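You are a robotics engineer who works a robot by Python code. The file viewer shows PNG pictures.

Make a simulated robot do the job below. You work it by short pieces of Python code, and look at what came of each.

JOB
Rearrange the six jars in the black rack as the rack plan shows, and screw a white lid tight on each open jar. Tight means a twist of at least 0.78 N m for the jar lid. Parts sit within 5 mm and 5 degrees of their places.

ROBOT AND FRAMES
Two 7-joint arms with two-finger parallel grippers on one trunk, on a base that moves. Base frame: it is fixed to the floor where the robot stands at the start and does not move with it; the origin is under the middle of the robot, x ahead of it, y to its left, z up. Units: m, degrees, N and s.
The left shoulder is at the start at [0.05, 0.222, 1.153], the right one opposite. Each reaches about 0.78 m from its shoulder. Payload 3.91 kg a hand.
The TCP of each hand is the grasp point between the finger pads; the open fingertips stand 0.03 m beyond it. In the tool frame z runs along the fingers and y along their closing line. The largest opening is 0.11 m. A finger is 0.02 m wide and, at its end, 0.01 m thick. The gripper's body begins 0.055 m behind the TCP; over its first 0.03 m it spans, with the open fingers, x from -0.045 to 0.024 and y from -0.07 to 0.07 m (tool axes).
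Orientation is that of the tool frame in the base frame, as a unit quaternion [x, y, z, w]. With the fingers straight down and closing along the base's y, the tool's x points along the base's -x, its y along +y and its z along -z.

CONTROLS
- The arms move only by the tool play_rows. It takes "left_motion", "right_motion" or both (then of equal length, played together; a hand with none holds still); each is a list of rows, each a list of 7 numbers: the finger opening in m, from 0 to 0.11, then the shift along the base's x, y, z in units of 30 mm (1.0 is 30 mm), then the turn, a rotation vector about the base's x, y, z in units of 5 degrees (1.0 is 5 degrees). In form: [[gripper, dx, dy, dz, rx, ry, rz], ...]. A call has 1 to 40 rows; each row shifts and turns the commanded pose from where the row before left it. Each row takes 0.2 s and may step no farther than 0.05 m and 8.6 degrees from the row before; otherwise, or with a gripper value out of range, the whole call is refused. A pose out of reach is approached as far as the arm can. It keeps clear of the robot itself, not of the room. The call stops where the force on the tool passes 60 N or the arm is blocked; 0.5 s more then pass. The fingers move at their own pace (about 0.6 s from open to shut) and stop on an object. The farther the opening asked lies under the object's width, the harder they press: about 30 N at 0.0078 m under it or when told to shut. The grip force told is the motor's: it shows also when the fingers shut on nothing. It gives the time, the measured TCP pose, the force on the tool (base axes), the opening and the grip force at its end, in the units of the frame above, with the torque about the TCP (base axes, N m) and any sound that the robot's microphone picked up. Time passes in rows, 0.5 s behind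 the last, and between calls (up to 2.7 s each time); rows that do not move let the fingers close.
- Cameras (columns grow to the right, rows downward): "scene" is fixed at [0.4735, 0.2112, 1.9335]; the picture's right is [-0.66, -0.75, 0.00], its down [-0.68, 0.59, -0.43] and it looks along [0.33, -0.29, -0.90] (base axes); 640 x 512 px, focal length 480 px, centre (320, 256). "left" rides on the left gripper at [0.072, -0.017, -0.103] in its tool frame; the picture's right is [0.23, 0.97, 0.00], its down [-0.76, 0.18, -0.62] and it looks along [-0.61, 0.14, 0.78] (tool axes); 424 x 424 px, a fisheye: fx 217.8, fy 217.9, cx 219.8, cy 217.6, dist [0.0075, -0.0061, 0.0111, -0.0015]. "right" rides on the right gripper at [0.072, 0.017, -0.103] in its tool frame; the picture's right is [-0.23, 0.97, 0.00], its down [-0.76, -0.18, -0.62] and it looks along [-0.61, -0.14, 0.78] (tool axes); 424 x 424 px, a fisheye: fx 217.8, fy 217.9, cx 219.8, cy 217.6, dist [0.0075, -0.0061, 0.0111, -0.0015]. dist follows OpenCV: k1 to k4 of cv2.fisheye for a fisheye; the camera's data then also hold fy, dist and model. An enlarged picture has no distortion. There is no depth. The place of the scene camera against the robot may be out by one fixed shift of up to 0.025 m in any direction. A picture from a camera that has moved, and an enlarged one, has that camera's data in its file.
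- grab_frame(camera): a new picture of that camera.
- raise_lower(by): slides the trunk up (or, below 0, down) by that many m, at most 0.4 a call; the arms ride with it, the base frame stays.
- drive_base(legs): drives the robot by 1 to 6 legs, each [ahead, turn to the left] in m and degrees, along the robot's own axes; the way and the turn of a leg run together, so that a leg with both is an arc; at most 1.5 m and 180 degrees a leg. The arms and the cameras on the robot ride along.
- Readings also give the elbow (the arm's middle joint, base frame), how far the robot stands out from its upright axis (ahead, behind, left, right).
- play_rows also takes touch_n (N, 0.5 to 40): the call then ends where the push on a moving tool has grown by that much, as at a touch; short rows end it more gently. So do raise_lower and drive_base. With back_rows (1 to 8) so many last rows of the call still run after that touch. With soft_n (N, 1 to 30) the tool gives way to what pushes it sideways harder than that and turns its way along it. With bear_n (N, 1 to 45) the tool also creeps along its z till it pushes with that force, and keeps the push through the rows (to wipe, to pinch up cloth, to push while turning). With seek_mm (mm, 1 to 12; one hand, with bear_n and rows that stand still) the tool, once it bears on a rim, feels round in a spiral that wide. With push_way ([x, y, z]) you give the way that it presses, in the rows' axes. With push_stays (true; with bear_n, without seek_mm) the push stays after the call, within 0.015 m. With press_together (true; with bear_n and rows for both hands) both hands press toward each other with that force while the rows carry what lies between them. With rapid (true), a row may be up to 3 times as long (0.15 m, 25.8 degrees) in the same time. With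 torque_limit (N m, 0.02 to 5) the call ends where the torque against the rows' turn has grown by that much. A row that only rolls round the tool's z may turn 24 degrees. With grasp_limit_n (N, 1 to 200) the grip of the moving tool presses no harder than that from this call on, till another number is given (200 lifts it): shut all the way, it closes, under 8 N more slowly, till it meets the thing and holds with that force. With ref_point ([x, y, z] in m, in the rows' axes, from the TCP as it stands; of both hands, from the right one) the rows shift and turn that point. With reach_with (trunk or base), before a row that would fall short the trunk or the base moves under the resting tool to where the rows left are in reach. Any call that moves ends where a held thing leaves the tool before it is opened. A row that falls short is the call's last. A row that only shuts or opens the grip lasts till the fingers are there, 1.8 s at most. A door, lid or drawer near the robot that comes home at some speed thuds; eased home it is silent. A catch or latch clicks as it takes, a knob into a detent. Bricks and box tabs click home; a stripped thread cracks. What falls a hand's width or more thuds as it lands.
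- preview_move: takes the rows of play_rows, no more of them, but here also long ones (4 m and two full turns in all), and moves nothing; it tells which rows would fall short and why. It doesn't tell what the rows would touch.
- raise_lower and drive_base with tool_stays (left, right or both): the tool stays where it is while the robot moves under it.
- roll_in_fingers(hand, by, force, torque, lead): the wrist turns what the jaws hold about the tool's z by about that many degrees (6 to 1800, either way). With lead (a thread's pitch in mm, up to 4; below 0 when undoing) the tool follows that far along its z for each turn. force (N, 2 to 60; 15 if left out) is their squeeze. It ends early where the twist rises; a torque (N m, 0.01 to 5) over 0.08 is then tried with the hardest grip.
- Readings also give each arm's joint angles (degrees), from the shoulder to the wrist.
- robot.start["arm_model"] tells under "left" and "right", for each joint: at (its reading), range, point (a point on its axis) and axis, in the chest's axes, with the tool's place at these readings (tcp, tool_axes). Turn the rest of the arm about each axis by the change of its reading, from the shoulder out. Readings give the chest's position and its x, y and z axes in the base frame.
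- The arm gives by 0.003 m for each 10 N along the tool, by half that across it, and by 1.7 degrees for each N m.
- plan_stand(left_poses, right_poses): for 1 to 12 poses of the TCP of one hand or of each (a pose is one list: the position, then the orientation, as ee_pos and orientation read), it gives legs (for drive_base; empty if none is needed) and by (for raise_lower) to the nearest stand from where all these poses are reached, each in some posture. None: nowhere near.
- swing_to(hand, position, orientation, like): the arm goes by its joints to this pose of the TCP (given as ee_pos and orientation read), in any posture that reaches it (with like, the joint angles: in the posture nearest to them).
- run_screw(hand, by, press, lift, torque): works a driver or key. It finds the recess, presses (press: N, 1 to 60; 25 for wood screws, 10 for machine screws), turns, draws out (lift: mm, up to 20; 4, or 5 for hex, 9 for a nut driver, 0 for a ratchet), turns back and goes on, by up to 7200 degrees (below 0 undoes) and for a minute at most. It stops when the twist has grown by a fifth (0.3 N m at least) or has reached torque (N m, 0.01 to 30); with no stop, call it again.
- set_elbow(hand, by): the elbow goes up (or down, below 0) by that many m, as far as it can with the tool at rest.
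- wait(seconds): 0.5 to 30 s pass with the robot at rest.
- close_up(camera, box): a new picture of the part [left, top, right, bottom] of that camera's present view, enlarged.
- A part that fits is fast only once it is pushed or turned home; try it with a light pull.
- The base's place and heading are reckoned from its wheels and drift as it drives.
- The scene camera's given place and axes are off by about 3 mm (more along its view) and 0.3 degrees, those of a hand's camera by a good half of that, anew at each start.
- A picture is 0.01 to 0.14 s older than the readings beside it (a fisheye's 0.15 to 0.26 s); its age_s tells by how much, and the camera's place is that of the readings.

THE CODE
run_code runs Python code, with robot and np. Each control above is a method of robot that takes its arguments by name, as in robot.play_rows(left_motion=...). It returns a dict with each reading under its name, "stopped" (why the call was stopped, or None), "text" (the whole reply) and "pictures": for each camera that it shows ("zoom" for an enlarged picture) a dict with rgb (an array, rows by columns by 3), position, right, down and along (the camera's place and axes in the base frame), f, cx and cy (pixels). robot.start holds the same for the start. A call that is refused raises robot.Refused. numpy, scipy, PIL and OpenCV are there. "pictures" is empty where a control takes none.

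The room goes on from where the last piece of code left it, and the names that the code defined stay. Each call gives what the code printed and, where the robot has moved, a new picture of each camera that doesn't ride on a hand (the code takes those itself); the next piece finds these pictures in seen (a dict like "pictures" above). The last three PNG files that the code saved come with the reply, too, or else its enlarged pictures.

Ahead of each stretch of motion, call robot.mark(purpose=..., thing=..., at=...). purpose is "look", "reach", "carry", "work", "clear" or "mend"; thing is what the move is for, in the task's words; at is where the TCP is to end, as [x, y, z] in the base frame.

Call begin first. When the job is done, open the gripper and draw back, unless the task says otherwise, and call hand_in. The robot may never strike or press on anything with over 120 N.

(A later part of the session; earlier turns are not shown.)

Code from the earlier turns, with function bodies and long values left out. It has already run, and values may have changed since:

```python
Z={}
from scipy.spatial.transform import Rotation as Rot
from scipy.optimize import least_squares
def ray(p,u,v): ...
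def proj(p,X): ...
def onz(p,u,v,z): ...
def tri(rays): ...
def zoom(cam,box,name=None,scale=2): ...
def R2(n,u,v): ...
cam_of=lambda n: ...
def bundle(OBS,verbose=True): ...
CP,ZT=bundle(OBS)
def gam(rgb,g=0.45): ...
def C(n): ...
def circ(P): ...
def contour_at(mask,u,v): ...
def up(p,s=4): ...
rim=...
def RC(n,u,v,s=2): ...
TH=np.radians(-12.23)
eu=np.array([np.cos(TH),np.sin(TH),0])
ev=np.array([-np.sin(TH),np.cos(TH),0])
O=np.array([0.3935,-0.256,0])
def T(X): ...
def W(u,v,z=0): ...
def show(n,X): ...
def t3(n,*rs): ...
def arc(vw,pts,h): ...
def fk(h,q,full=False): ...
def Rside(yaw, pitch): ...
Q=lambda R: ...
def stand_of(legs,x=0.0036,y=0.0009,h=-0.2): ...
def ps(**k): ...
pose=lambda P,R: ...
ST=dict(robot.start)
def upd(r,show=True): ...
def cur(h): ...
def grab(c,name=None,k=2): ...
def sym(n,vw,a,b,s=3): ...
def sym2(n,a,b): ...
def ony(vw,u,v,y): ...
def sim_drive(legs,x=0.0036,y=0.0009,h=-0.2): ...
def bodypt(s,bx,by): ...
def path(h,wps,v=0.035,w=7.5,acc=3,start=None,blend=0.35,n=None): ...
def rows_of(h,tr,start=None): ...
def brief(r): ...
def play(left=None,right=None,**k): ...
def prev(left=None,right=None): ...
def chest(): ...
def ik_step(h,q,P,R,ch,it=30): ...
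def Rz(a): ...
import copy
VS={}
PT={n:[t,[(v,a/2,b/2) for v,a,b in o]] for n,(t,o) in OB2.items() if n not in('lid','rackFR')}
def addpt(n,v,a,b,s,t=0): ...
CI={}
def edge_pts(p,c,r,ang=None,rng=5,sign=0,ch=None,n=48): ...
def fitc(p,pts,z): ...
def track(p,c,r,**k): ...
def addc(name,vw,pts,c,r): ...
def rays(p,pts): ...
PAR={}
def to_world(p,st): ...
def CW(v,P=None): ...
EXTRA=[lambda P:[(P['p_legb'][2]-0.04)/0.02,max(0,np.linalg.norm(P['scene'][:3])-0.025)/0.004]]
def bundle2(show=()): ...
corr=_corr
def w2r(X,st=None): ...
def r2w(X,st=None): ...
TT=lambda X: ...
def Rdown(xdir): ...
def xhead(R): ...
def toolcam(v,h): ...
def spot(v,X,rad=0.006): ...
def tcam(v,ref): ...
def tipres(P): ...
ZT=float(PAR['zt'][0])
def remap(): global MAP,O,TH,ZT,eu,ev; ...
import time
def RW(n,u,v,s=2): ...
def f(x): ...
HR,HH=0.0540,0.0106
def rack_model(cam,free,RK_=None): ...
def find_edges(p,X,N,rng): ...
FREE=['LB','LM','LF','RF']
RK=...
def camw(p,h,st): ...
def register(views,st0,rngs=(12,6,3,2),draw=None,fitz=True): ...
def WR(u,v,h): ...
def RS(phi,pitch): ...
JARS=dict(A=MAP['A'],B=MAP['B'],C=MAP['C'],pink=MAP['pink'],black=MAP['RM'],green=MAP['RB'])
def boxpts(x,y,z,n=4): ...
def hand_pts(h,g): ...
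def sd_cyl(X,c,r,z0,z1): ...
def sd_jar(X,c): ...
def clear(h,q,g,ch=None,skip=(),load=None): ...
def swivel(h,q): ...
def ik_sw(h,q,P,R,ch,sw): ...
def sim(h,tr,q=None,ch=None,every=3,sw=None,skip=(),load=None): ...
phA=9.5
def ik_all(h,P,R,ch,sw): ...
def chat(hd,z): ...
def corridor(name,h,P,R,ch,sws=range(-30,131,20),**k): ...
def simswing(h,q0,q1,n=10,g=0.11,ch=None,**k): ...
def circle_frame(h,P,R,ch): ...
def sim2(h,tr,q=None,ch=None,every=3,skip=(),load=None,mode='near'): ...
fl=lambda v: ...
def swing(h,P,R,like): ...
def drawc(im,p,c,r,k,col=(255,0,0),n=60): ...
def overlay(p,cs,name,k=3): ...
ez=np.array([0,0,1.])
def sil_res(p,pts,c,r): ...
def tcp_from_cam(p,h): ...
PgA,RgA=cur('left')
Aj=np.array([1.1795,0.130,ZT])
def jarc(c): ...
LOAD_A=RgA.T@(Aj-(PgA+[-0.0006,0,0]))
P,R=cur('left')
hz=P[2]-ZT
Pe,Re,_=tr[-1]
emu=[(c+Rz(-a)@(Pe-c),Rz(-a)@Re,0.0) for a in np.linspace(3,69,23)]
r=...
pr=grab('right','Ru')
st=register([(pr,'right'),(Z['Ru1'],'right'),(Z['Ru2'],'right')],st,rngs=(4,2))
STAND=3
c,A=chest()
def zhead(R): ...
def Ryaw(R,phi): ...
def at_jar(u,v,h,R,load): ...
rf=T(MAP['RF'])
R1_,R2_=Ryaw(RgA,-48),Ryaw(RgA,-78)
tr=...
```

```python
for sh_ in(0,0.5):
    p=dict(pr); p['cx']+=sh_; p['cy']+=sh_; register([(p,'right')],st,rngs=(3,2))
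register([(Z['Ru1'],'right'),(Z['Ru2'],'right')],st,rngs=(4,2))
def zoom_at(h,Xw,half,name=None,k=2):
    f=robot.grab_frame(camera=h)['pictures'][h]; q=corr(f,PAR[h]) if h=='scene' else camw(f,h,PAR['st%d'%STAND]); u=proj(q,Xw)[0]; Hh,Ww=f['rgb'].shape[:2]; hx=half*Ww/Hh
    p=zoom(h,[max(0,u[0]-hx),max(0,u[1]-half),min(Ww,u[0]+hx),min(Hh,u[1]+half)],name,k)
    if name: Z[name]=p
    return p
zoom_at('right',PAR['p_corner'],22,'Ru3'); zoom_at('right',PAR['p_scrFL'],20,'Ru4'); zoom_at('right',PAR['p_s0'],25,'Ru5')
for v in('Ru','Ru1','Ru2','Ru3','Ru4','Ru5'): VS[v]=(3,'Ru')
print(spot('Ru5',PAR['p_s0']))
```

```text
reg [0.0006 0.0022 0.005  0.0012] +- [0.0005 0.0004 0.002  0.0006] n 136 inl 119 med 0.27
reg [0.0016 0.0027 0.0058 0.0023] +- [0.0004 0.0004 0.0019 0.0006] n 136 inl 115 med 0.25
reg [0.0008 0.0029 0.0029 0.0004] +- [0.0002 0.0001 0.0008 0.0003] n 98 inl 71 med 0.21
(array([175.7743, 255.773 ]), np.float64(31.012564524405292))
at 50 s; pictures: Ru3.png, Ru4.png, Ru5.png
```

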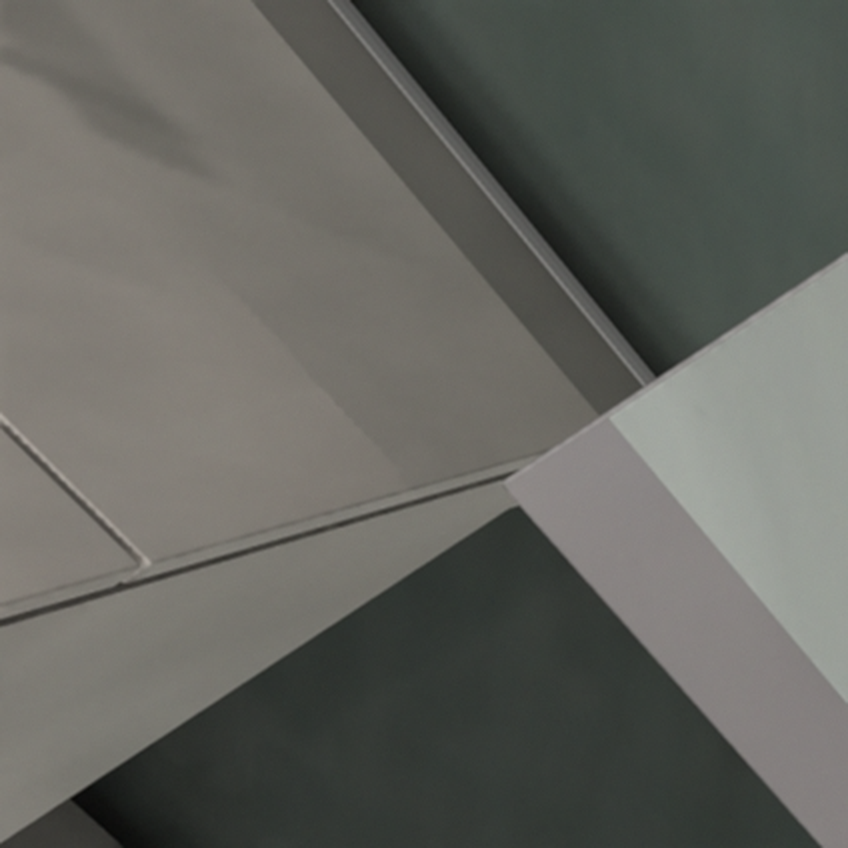

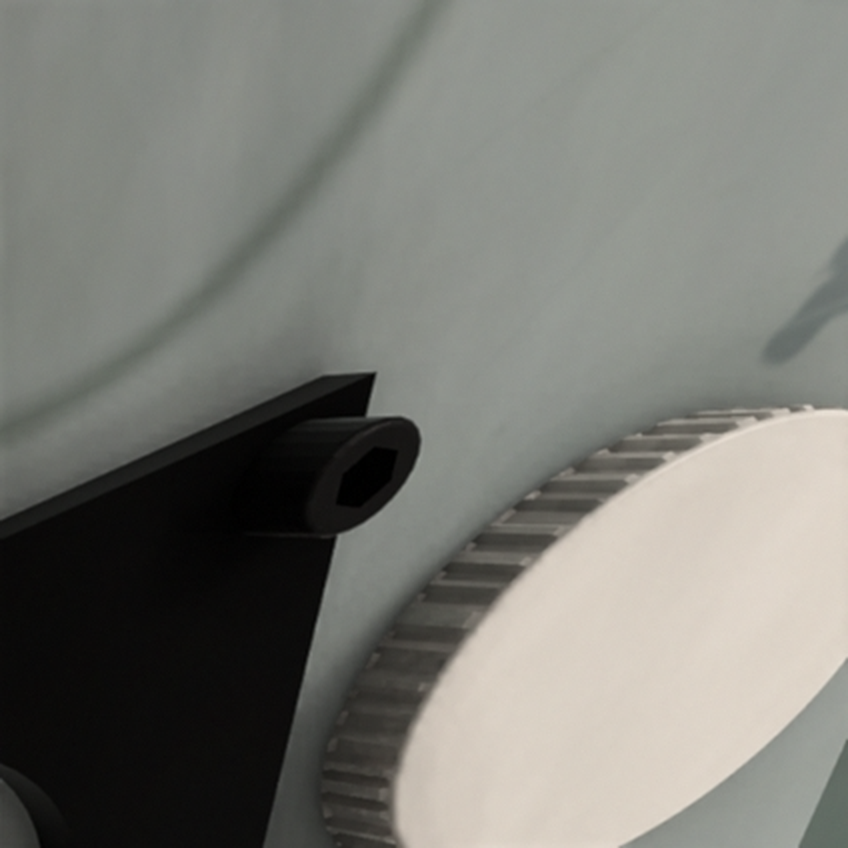

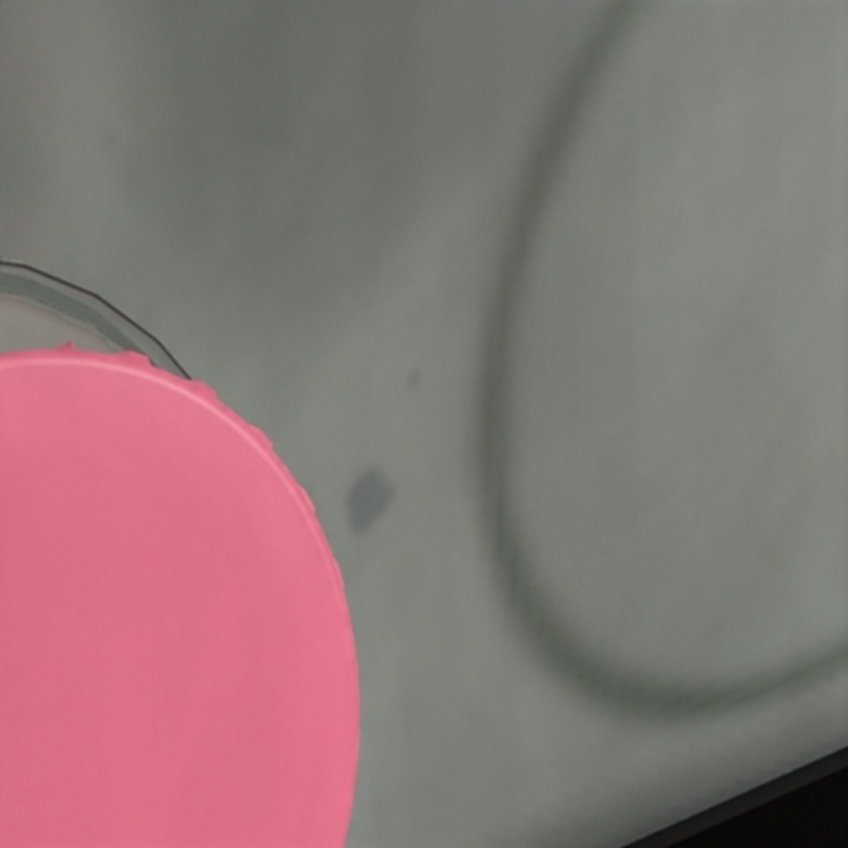

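```python
addpt('corner','Ru3',502,482,2); addpt('corner2','Ru3',609,417,2); addpt('scrFL','Ru4',367,477,2); addpt('s0','Ru5',370,499,2)
addpt('rkFLtop','Ru4',377,373,2); addpt('rkFLtop','Rm1',421,957,3); addpt('rkFLtop','e',541,209,2); addpt('rkFLtop','Lm2',781,332,3)
addpt('rkFLbot','Ru4',324,376,2); addpt('rkFLbot','Rm1',420,931,3); addpt('rkFLbot','e',548,218,2); addpt('rkFLbot','Lm2',738,343,3)
VS['Ln1']=(1,'Lm'); VS['Lq']=(2,'Lq'); VS['Rp']=(1,None)
EV=[]
def rack_local(free):
    L=[]
    for t in np.linspace(0.02,0.98,40): L+=[(0,t,0),(1,t,0),(2,t,0),(3,t,0)]
    for n in free:
        for a in np.linspace(0,2*np.pi,40,endpoint=False): L.append((4,a,dict(RF=0,RM=1,RB=2,LF=3,LM=4,LB=5)[n]))
    return np.array(L)
for v in('rack','a','c','d','Rm1','Lm2','Ln1','Ru1','Ru2','Ru4','Rg2'):
    p=CW(v); X,N=rack_model(p['position'],FREE); E=find_edges(p,X,N,5); I=[e[0] for e in E]
    EV.append((v,rack_local(FREE)[I],X[I,2]>ZT+.005,np.array([e[1] for e in E]),np.array([e[2] for e in E]))); print(v,len(I),end='; ')
def rack_res(P,rep=False):
    x,y,th,pu,pv,hr,zb,zt,u0,u1,v0,v1,bias=P['rack']; out=[]; Rm=Rz(np.degrees(th))
    for v,L,top,Qp,Nn in EV:
        p=CW(v,P); k=L[:,0].astype(int); D=rays(p,Qp+bias*Nn); z=np.where(top,zt,zb)+P['zt'][0]; Y=(p['position']+D*((z-p['position'][2])/D[:,2])[:,None]-[x,y,0])@Rm
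        hc=np.c_[(L[:,2]%3)*pu,(L[:,2]//3)*pv]; e=np.choose(k,[Y[:,0]-u0,Y[:,0]-u1,Y[:,1]-v0,Y[:,1]-v1,np.hypot(*(Y[:,:2]-hc).T)-hr])/0.0002
        if rep: print(v,np.round(np.median(np.abs(e))*.2,2),'mm',end='; ')
        e=np.sign(e)*np.sqrt(4*np.log1p(e**2/4)); out+=list(e/np.sqrt(max(1,len(e)/15)))
    return out
PAR['rack']=np.array([*MAP['RF'][:2],TH,.1439,.1644,HR,0,HH,RK[0]-rf[0],RK[1]-rf[0],RK[2]-rf[1],RK[3]-rf[1],0.0])
def bundle3(show=()):
    sig={}; d=np.radians
    def par(n,init,s=None):
        PAR.setdefault(n,np.array(init,float)); sig[n]=None if s is None else np.array(s)
    par('scene',np.zeros(6),[.014]*3+[d(.25)]*3)
    for h in('left','right'): par(h,np.zeros(6),[.0018,.0018,.0028]+[d(.17)]*3)
    used={o[0] for t,ob in PT.values() for o in ob}|{o[0] for c in CI.values() for o in c['obs']}|{e[0] for e in EV}
    for v in sorted(used):
        s_,pid=VS[v]
        if s_: par('st%d'%s_,np.zeros(3),[.01,.01,d(1)])
        if pid: par('pose'+pid,np.zeros(6),[.0005]*3+[d(.08)]*3)
    par('zt',[0.9]); par('rack',PAR['rack'])
    for n,(t,ob) in PT.items(): par('p_'+n,tri([ray(CW(v),a,b) for v,a,b in ob])[0])
    for n,c in CI.items(): par('c_'+n,c['init'])
    keys=list(sig); idx=np.r_[0,np.cumsum([len(PAR[k]) for k in keys])]; un=lambda x:{k:x[idx[i]:idx[i+1]] for i,k in enumerate(keys)}
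    def f(x,rep=False):
        P=un(x); res=[P[k]/s for k,s in sig.items() if s is not None]; cams={v:CW(v,P) for v in used}
        for n,(t,ob) in PT.items():
            X=P['p_'+n]
            if t: res.append((X[2:]-P['zt'])/0.0002)
            for v,a,b in ob:
                p=cams[v]; e=(proj(p,X)[0]-[a,b])/np.hypot(0.5,p['f']*0.0003); res.append(e)
                if rep and np.abs(e).max()>2.5: print('  out',n,v,e)
        for n,c in CI.items():
            X=P['c_'+n]
            for v,pts in c['obs']:
                p=cams[v]; D=rays(p,pts); Y=p['position']+D*((X[2]-p['position'][2])/D[:,2:]); e=np.linalg.norm(Y-X[:3],axis=1)-X[3]; res.append(e/0.0003/np.sqrt(max(1,len(pts)/6)))
        for g in EXTRA: res.append(np.array(g(P)))
        res.append(np.array(rack_res(P,rep)))
        return np.concatenate(res)
    s=least_squares(f,np.concatenate([PAR[k] for k in keys]),x_scale='jac',max_nfev=10)
    PAR.update(un(s.x)); SD=un(np.sqrt(np.abs(np.diag(np.linalg.pinv(s.jac.T@s.jac))))); f(s.x,True); print('\ncost',s.cost)
    for k in keys:
        if k in('scene','left','right','zt','rack') or k[:2] in('st','c_') or k in show: print(k,PAR[k],'+-',SD[k])
PAR_old=copy.deepcopy(PAR); t0=time.time(); bundle3(show=('p_rkFLtop','p_rkFLbot','poseRu','p_corner')); print(time.time()-t0)
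```

```text
rack 293; a 117; c 154; d 48; Rm1 32; Lm2 66; Ln1 61; Ru1 86; Ru2 10; Ru4 8; Rg2 41; rack 0.11 mm; a 0.05 mm; c 0.06 mm; d 0.06 mm; Rm1 0.05 mm; Lm2 0.07 mm; Ln1 0.14 mm; Ru1 0.07 mm; Ru2 0.09 mm; Ru4 0.07 mm; Rg2 0.07 mm; 
cost 105.90388086670598
scene [ 0.0135 -0.0001  0.0152  0.0046  0.0028 -0.0022] +- [0.0016 0.0016 0.0015 0.0013 0.0014 0.0018]
left [ 0.0013 -0.0004 -0.0015  0.0022 -0.0002  0.0002] +- [0.0003 0.0004 0.0006 0.0011 0.0014 0.0015]
right [-0.0037  0.0011 -0.0039  0.0016 -0.0007 -0.002 ] +- [0.0003 0.0004 0.0007 0.001  0.0013 0.0015]
st9 [0.0021 0.0061 0.0126] +- [0.0015 0.0019 0.0048]
st1 [-0.0026  0.0061  0.0091] +- [0.0009 0.0009 0.0014]
st3 [-0.0006  0.002   0.0015] +- [0.001  0.0011 0.0019]
poseRu [ 0.      0.0002 -0.0003 -0.0013  0.0009  0.0007] +- [0.0005 0.0004 0.0004 0.001  0.0012 0.0013]
zt [0.897] +- [0.001]
rack [ 0.6915 -0.0252 -0.2126  0.1442  0.1642  0.0542  0.0003  0.0103 -0.0831
  0.3647 -0.0882  0.2513  0.2082] +- [0.0012 0.0009 0.0019 0.0003 0.0004 0.0002 0.0003 0.0003 0.0002 0.0009
 0.0002 0.0006 0.0905]
p_corner [ 0.3922 -0.2601  0.8968] +- [0.0009 0.0009 0.001 ]
p_rkFLtop [0.6632 0.2377 0.9074] +- [0.0011 0.001  0.001 ]
p_rkFLbot [0.6632 0.2378 0.8975] +- [0.0011 0.001  0.0011]
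c_lidF [0.5823 0.1821 0.9127 0.0379] +- [0.001  0.0008 0.001  0.0001]
5.1467461585998535
at 50 s; pictures: none, as the robot has not moved
```

```python
def remap2():
    global O,TH,eu,ev,ZT,HR,HH,RK
    CP.update({k:PAR[k] for k in CP}); ZT=float(PAR['zt'][0]); x,y,TH,pu,pv,HR,zb,HH,u0,u1,v0,v1,b=PAR['rack']; HR+=0.0002
    eu=np.array([np.cos(TH),np.sin(TH),0]); ev=np.array([-np.sin(TH),np.cos(TH),0]); O=np.r_[PAR['p_corner'][:2],0]
    for i,n in enumerate(['RF','RM','RB','LF','LM','LB']): MAP[n]=np.array([x,y,ZT])+(i%3)*pu*eu+(i//3)*pv*ev
    r_=T(MAP['RF']); RK=np.array([u0+r_[0],u1+r_[0],v0+r_[1],v1+r_[1]])
    for n,vw,(u,v) in [('lidL','c',(290,605)),('lidR','b',(1013,702))]:
        p=C(vw); MAP[n]=track(p,onz(p,u/2,v/2,ZT+0.0158),0.0379,sign=1)[1]
    for n,vw,pts in [('B','b',[(706,190),(730,140),(790,116),(850,135),(886,195),(860,248),(800,266),(735,243)]),('C','d',[(640,280),(665,225),(730,198),(800,218),(849,305),(825,368),(755,397),(680,368)]),('A','ja',rim)]:
        x=arc(vw,pts,.162); print(n,x,MAP[n]); MAP[n]=np.r_[x[0],ZT]
remap2(); JARS.update(B=MAP['B'],C=MAP['C'],black=MAP['RM'],green=MAP['RB'])
rf=T(MAP['RF']); LOAD_A[1]=0
R1_,R2_=Ryaw(RgA,-48),Ryaw(RgA,-80)
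tr=path('left',[(at_jar(.275,.43,.055,R1_,LOAD_A),R1_,0),(at_jar(.24,.35,.03,R2_,LOAD_A),R2_,0),(at_jar(rf[0],rf[1],.019,R2_,LOAD_A),R2_,0)],v=0.028,w=6.5)
robot.mark(purpose='carry',thing='open jar of white salt',at=fl(at_jar(rf[0],rf[1],0,R2_,LOAD_A)))
play(left=tr); print(cur('left')[0]-tr[-1][0],np.degrees(Rot.from_matrix(cur('left')[1]@R2_.T).as_rotvec()))
ps_=corr(zoom_at('scene',MAP['RF']+.09*ez,48),PAR['scene'])
overlay(ps_,jarc(MAP['RF']+.019*ez)+[(MAP['RF']+HH*ez,HR)],'ov',2)
pr=grab('right','Rv'); st=register([(pr,'right'),(zoom('right',[300,80,410,190]),'right')],PAR['st3'],rngs=(5,3,2))
overlay(camw(pr,'right',st),jarc(MAP['RF']+.019*ez),'ov2',3)
```

```text
B (array([ 0.848 , -0.2726]), np.float64(0.033178354531044174), np.float64(0.0003157095215487134)) [ 0.8507 -0.2755  0.8965]
C (array([ 0.5355, -0.1586]), np.float64(0.033471083618761444), np.float64(0.00012915831882418465)) [ 0.5356 -0.1603  0.8965]
A (array([1.1725, 0.1232]), np.float64(0.0334724053026945), np.float64(0.0001256084691028063)) [1.1745 0.1236 0.8965]
t 54.8 stopped None chest [0.1838, 0.1791, 1.1548]
  left [ 0.6909 -0.0175  1.0045] T [0.2398 0.3019 1.0045] F [0.7, 0.5, -8.3] M [0.08, 0.01, 0.01] gap 0.101 30.2 
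     q [72.6, 24.3, -86.7, 76.7, -16.7, 26.0, -91.3] elb T [0.0244 0.7069 1.0723]
  right [ 0.5613 -0.0593  1.1311] T [0.1221 0.2335 1.1311] F [-0.1, 0.4, -0.2] M [0.02, -0.02, 0.0] gap 0.0743 29.8 
     q [109.1, 37.1, -83.6, 97.8, -72.1, 105.0, -105.9] elb T [-0.0199 -0.0025  1.2372]
  > left joints allow a turn about the tool's z of: [110.0, -310.0]
  > stops so far: 1
[-0.002  -0.0007 -0.001 ] [-0.1926 -0.055  -0.2265]
reg [-0.0003  0.0021  0.0029  0.0013] +- [0.0003 0.0004 0.0013 0.0005] n 87 inl 71 med 0.17
at 55 s; pictures: scene, ov.png, Rv.png, ov2.png
```

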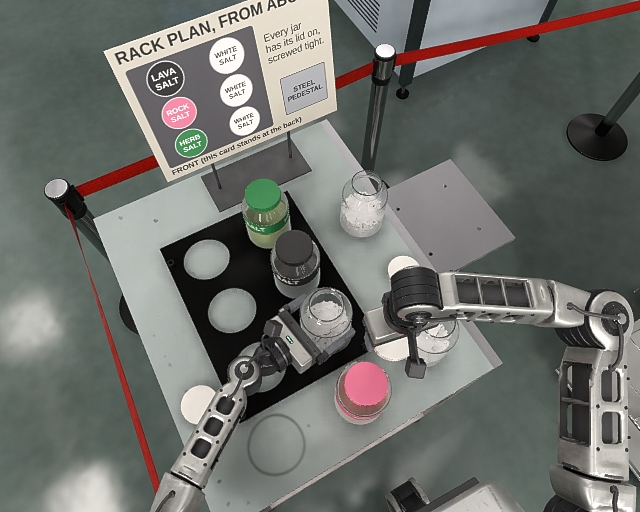

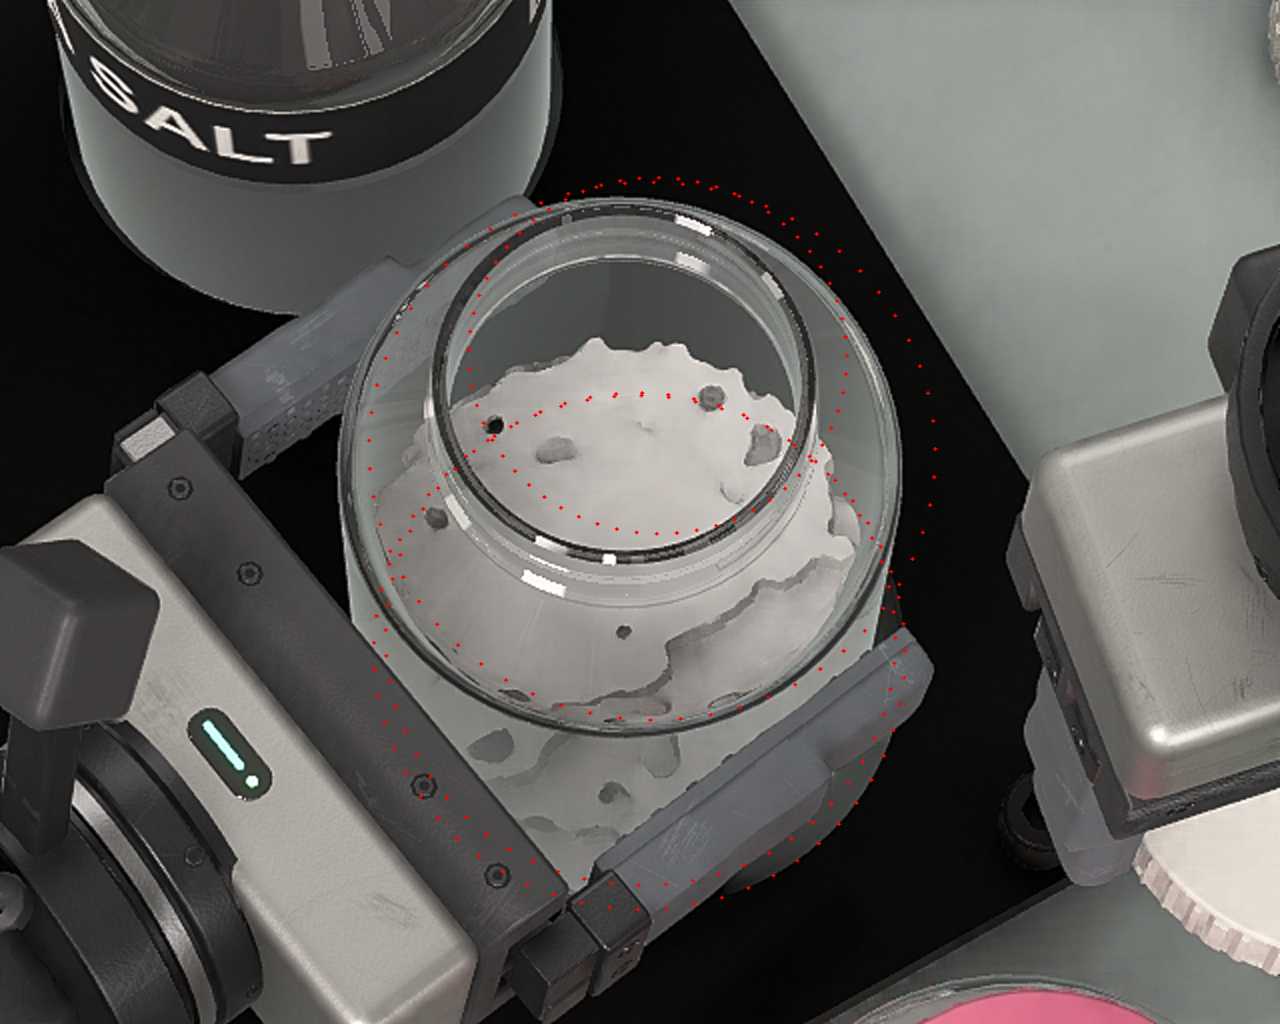

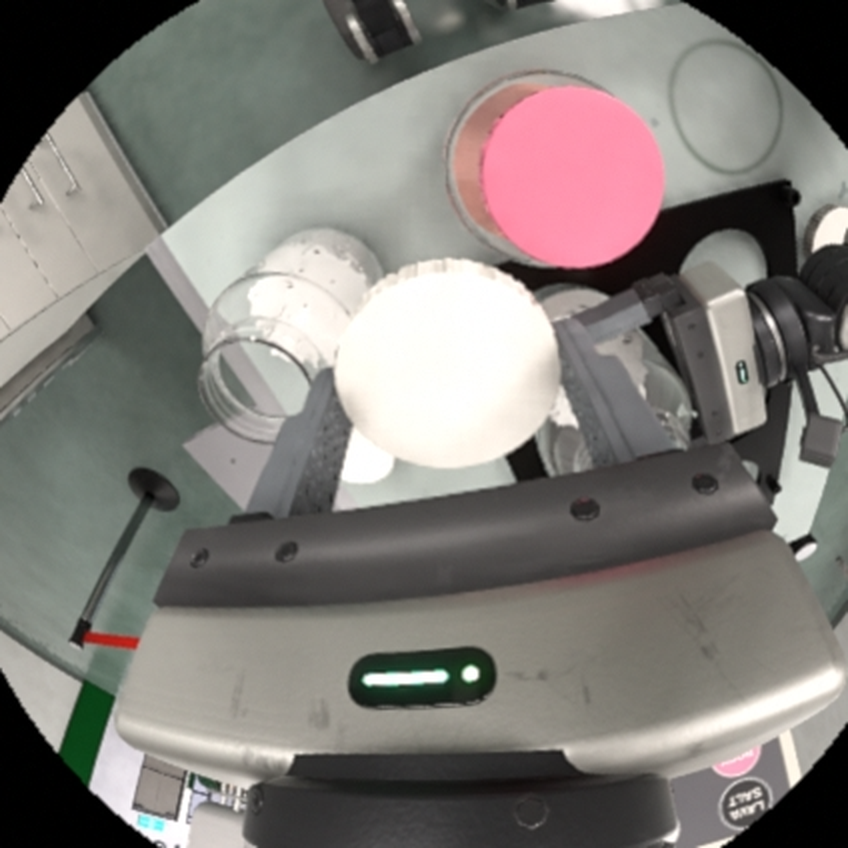

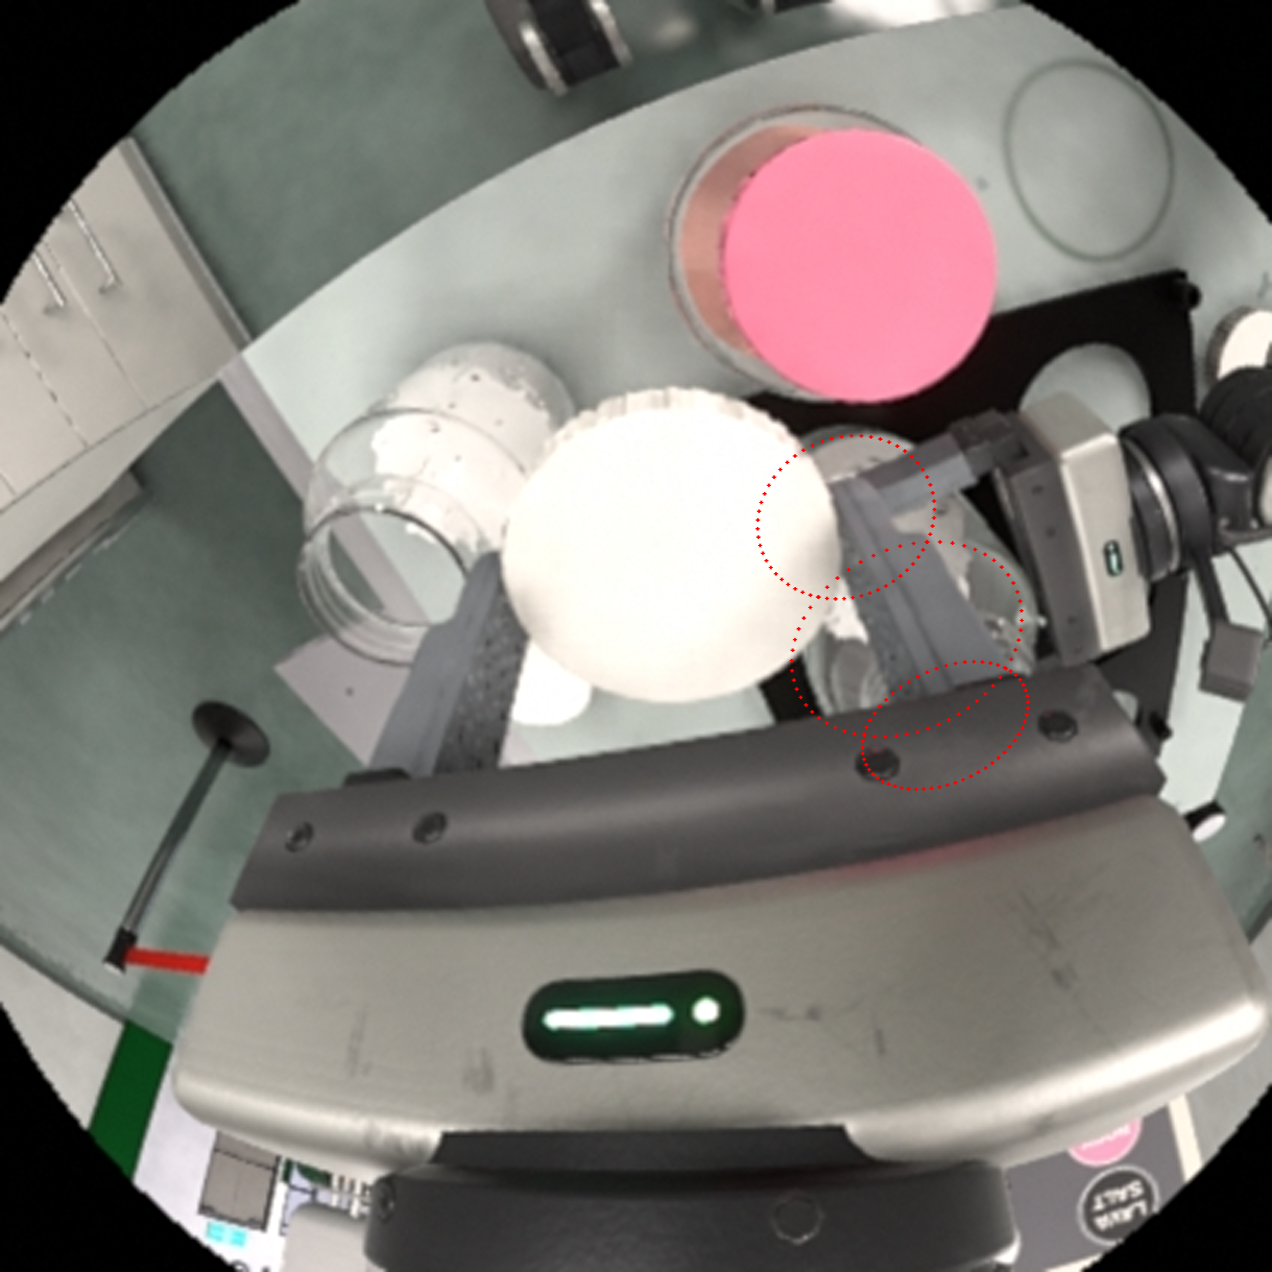

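```python
P,R=cur('left'); hb=P[2]+(R@LOAD_A)[2]-ZT
rp=np.array([(432,385),(460,290),(530,222),(625,200),(720,222),(790,290),(817,385),(790,475),(720,540),(625,563),(530,542),(460,480)])/2
x=fitc(ps_,rp,ZT+hb+.162); print(hb,x,T(np.r_[x[0],0])-rf)
sh=np.array([(337,470),(385,320),(480,235),(780,245),(870,340),(902,470),(850,625),(750,708),(620,738),(480,705),(380,615)])/2
x=fitc(ps_,sh,ZT+hb+.118); print(x,T(np.r_[x[0],0])-rf)
print('expected',TT(P+R@LOAD_A)-rf)
for nm,(u,v) in dict(near_in=(905,629),far_in=(540,203),far_out=(520,196)).items(): print(nm,R.T@(w2r(onz(ps_,u/2,v/2,P[2]+0.006))-P))
p=corr(zoom('left',[175,60,330,160]),PAR['left']); overlay(p,jarc(P+R@LOAD_A),'ov')
print(tcp_from_cam(p,'left')[0]-P)
pl=grab('left','Lv'); register([(pl,'left')],PAR['st3'],rngs=(8,4,2),draw='reg',fitz=False)
pA=corr(Z['sA'],PAR['scene'])
for nm,(u,v) in dict(l=(247,535),r=(745,228)).items(): print(nm,RgA.T@(w2r(onz(pA,u/2,v/2,PgA[2]+0.006),2)-PgA))
print('A',RgA.T@(w2r(MAP['A'],2)-PgA),LOAD_A)
```

```text
0.01807426933548395 (array([ 0.6923, -0.0181]), np.float64(0.03366769902661145), np.float64(0.00023548215821272996)) [-0.0007  0.0071 -0.897 ]
(array([ 0.6923, -0.018 ]), np.float64(0.0516038407546075), np.float64(0.000306614949876158)) [-0.0007  0.0072 -0.897 ]
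expected [-0.0017 -0.0014  0.0181]
near_in [0.0094 0.0499 0.0272]
far_in [ 0.0099 -0.058   0.0275]
far_out [ 0.0096 -0.0615  0.0255]
[0.0007 0.0012 0.0007]
reg [ 0.0053 -0.0035  0.053   0.    ] +- [0.0005 0.0004 0.0029 0.    ] n 12 inl 6 med 0.42
l [ 0.0105 -0.0552  0.0305]
r [0.0102 0.0561 0.0327]
A [-0.0873 -0.0003  0.0186] [-0.0873  0.      0.0223]
at 55 s; pictures: ov.png, Lv.png, reg.png
```

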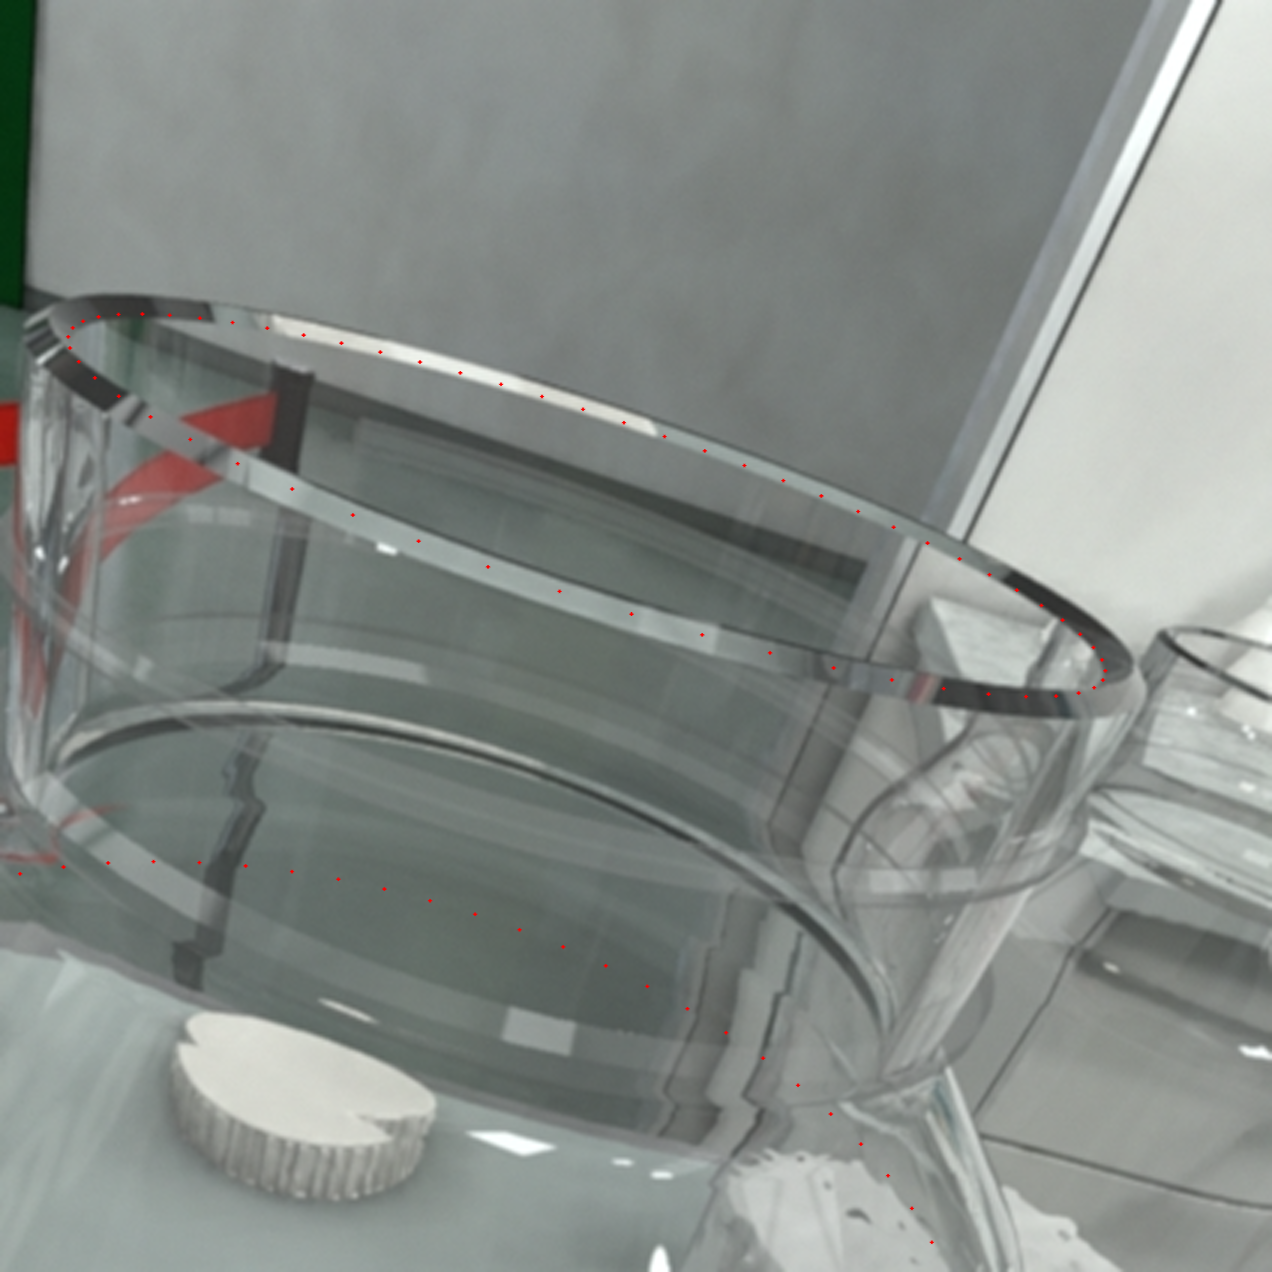

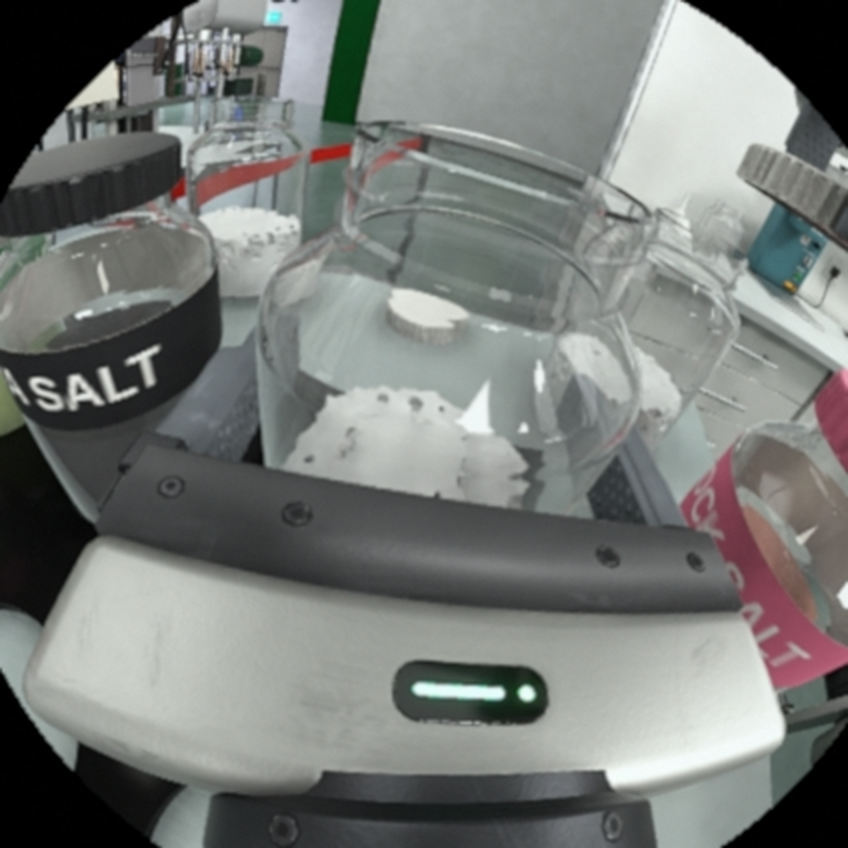

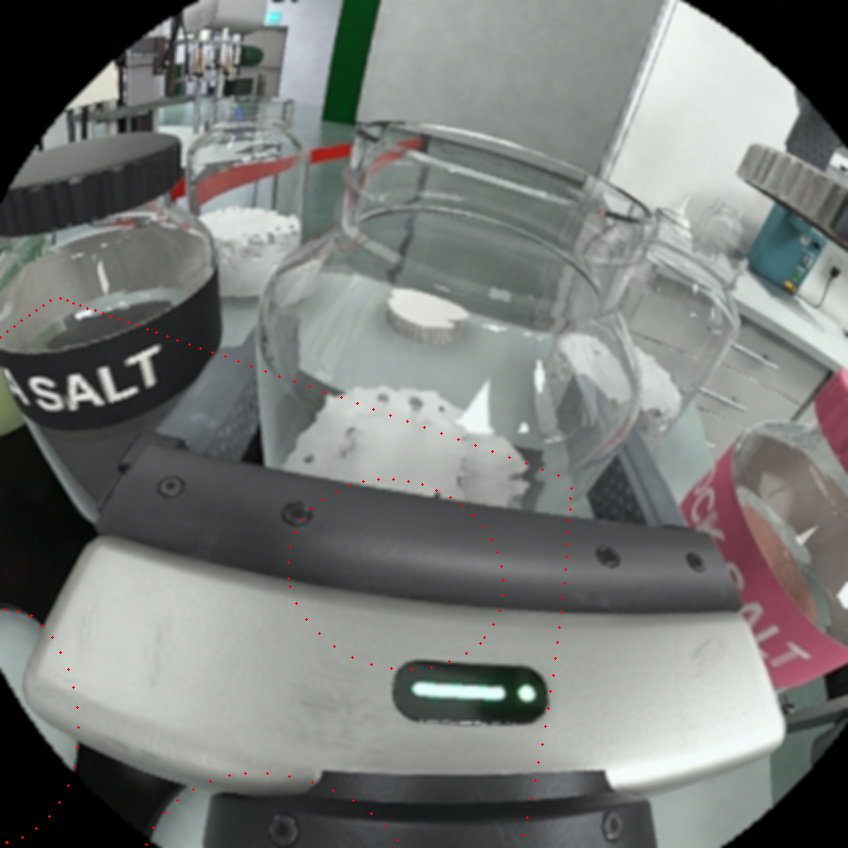

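```python
LOAD_A=np.array([-0.0879,0,0.0178])
d=-0.007*ev+0.0007*eu
tr=path('left',[(P+d-0.003*ez,R2_,0),(P+d-0.021*ez,R2_,0)],v=0.004,acc=1)
r=play(left=tr,touch_n=5)
P,R=cur('left'); hb=P[2]+(R@LOAD_A)[2]-ZT; print('bottom height',hb)
ps_=corr(zoom_at('scene',MAP['RF']+.09*ez,48),PAR['scene'])
def jarc(c): return [(c,0.0518),(c+.118*ez,.0518),(c+.162*ez,.0336)]
overlay(ps_,jarc(MAP['RF'])[1:]+[(MAP['RF']+HH*ez,HR)],'ov',2)
```

```text
t 57.1 stopped stopped in row 8 (left hand): the force on the tool changed by as much as was asked; the commanded pose now lies on the row's line, as far along as the tool got chest [0.1837, 0.1791, 1.1547]
  left [ 0.6898 -0.0235  0.9872] T [0.24   0.2958 0.9872] F [-0.1, 1.5, -8.1] M [-0.05, 0.02, 0.04] gap 0.101 30.0 
     q [69.9, 22.7, -85.8, 74.9, -17.4, 25.7, -93.1] elb T [0.0222 0.7032 1.0581]
  right [ 0.5612 -0.0593  1.1311] T [0.122  0.2335 1.1311] F [-1.0, -0.2, 0.4] M [0.0, -0.04, -0.01] gap 0.0743 30.0 
     q [109.1, 37.1, -83.6, 97.8, -72.1, 105.0, -105.9] elb T [-0.0199 -0.0025  1.2372]
  > left joints allow a turn about the tool's z of: [100.0, -320.0]
  > stops so far: 1
  > stopped in row 8 (left hand): the force on the tool changed by as much as was asked; the commanded pose now lies on the row's line, as far along as the tool got
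bottom height 0.0007742511225719007
at 57 s; pictures: scene, ov.png
```

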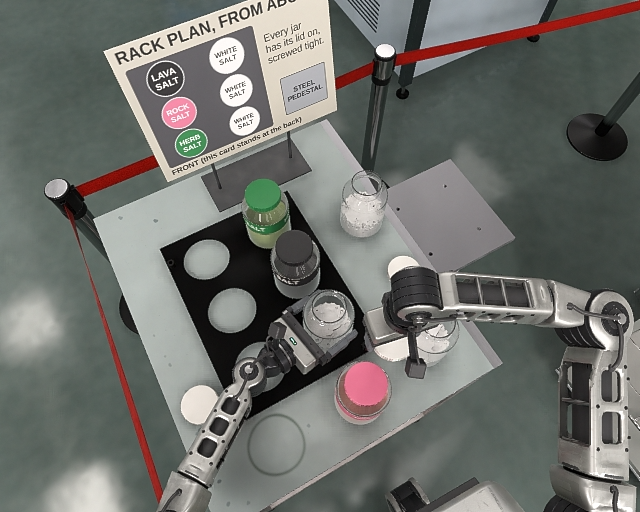

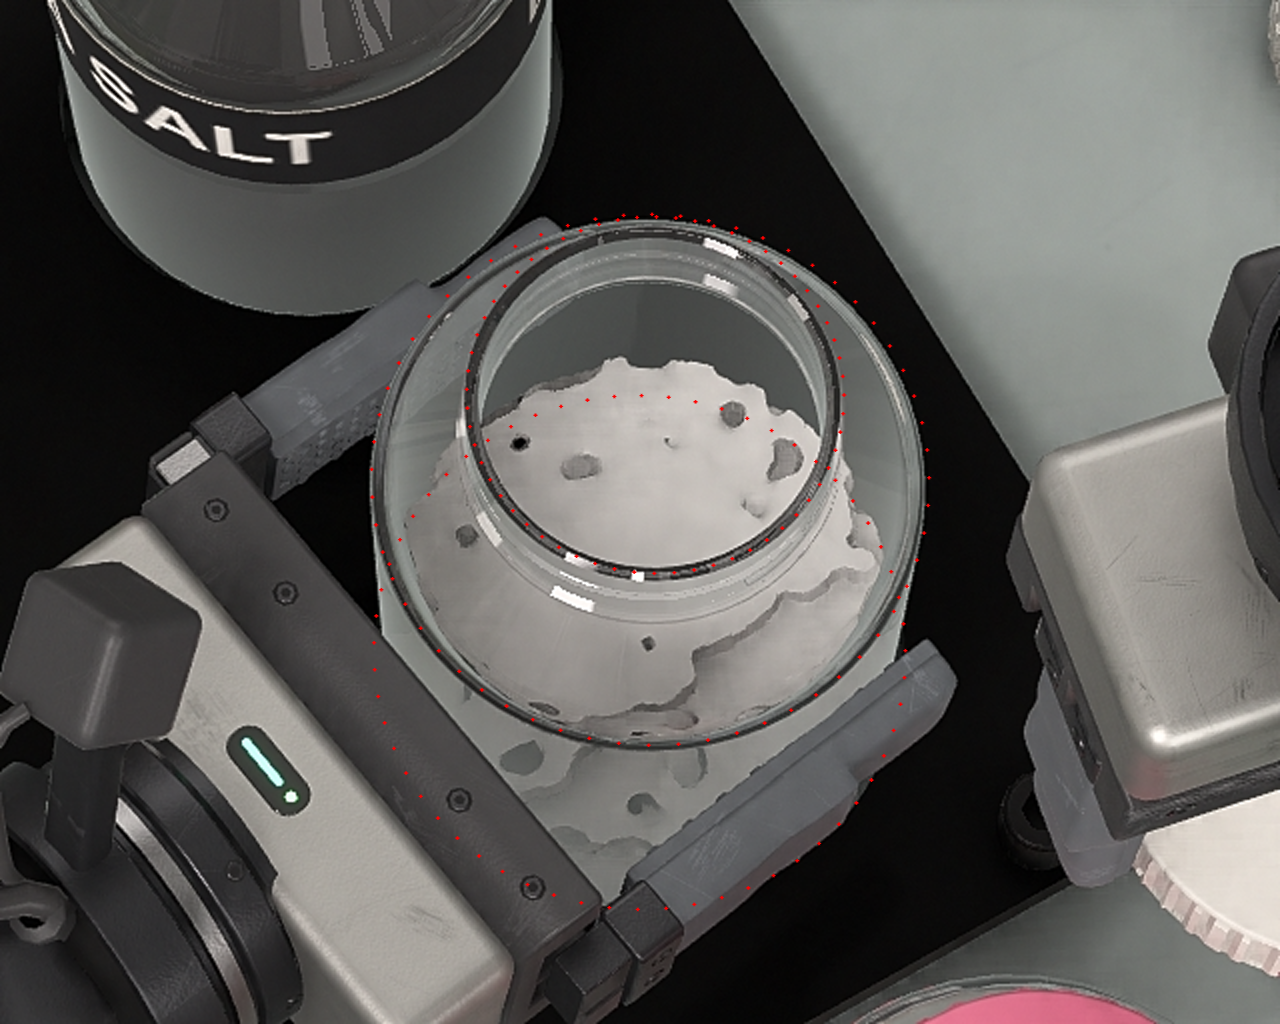

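```python
JARS['A']=MAP['RF']; FREE=['LB','LM','LF']
rp=np.array([(464,400),(492,308),(560,243),(650,221),(745,243),(814,310),(839,400),(812,490),(745,557),(650,581),(555,558),(490,492)])/2
x=fitc(ps_,rp,ZT+.162); neck=np.r_[x[0],ZT]; print(x,T(neck)-rf)
def RD(xd): return RS(xd,90)
def best_roll(h,P,j7,sw=None,q0=None):
    q0=np.array(ST[h+'_joint angles'] if q0 is None else q0); sw=swivel(h,q0) if sw is None else sw; b=None
    for xd in range(-180,180,3):
        for q in ik_all(h,P,RD(xd),chest(),sw):
            if q[1]<90 and np.sign(q[5])==np.sign(q0[5]) and (b is None or abs(q[6]-j7)<abs(b[1][6]-j7)): b=(xd,q)
    return b
Ph=w2r(neck)+0.205*ez; xd,qq=best_roll('right',Ph,-162); print(xd,qq,xhead(cur('right')[1])+12.2)
tr=path('right',[(Ph+0.022*ez,RD(xd),0),(Ph,RD(xd),0)],v=[0.025,0.012])
sim('right',tr,skip='A')
P,R=cur('left'); tl_=path('left',[(P-0.002*ez,None,0)],n=len(tr))
if prev(left=tl_,right=tr):
    robot.mark(purpose='carry',thing='white lid onto the jar',at=fl(Ph-0.02*ez))
    play(left=tl_,right=tr)
    P,R=cur('right'); lc=P+R@[0,0,0.018]
    pL=corr(zoom('left',[170,25,345,135]),PAR['left']); overlay(pL,[],'ov')
    pR=corr(zoom('right',[150,100,300,250]),PAR['right']); overlay(pR,jarc(np.r_[lc[:2],ZT])[1:],'ov2')
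    ps_=corr(zoom_at('scene',MAP['RF']+.14*ez,48),PAR['scene']); overlay(ps_,[(neck+(lc[2]-ZT)*ez,.0379)],'ov3',2)
```

```text
(array([ 0.6912, -0.024 ]), np.float64(0.03366744216236515), np.float64(0.000375610957471806)) [-0.0006  0.0011  0.    ]
-153 [ 103.2446   13.614   -85.249    59.0645  -82.8309  103.2649 -161.2504] 168.77085841758375
2 [0.152 0.249 1.129] [ 108   32  -84   90  -75  105 -119] sw 0  [(0.042, 'fing', 'pink'), (0.047, 'fing', 'C')]
5 [0.213 0.279 1.126] [ 106   20  -85   69  -79  105 -147] sw 0  [(0.073, 'fing', 'pink'), (0.105, 'fing', 'C')]
8 [0.242 0.294 1.109] [ 104   13  -86   58  -82  104 -162] sw 0  [(0.082, 'fing', 'black'), (0.089, 'fing', 'pink')]
10 [0.242 0.294 1.102] [ 104   14  -86   59  -82  103 -161] sw 0  [(0.081, 'fing', 'black'), (0.088, 'fing', 'pink')]
worst (0.039, 'fing', 'pink', 0)
11 rows: every row is in reach
t 59.6 stopped None chest [0.1822, 0.179, 1.1546]
  left [ 0.6904 -0.0226  0.9869] T [0.2404 0.2968 0.9869] F [-1.5, -0.9, -0.3] M [-0.2, -0.03, 0.04] gap 0.101 29.6 
     q [69.9, 22.5, -85.7, 74.6, -17.3, 25.7, -93.0] elb T [0.0263 0.6999 1.0584]
  right [ 0.6916 -0.0255  1.1029] T [0.2422 0.2943 1.1029] F [-1.8, -0.3, -0.1] M [0.02, -0.03, -0.01] gap 0.0743 30.1 
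     q [104.8, 13.5, -88.5, 58.6, -80.2, 101.8, -161.6] elb T [0.0301 0.1112 1.2273]
  > left joints allow a turn about the tool's z of: [100.0, -320.0]
  > right joints allow a turn about the tool's z of: [340.0, -10.0]
  > stops so far: 1
at 60 s; pictures: scene, ov.png, ov2.png, ov3.png
```

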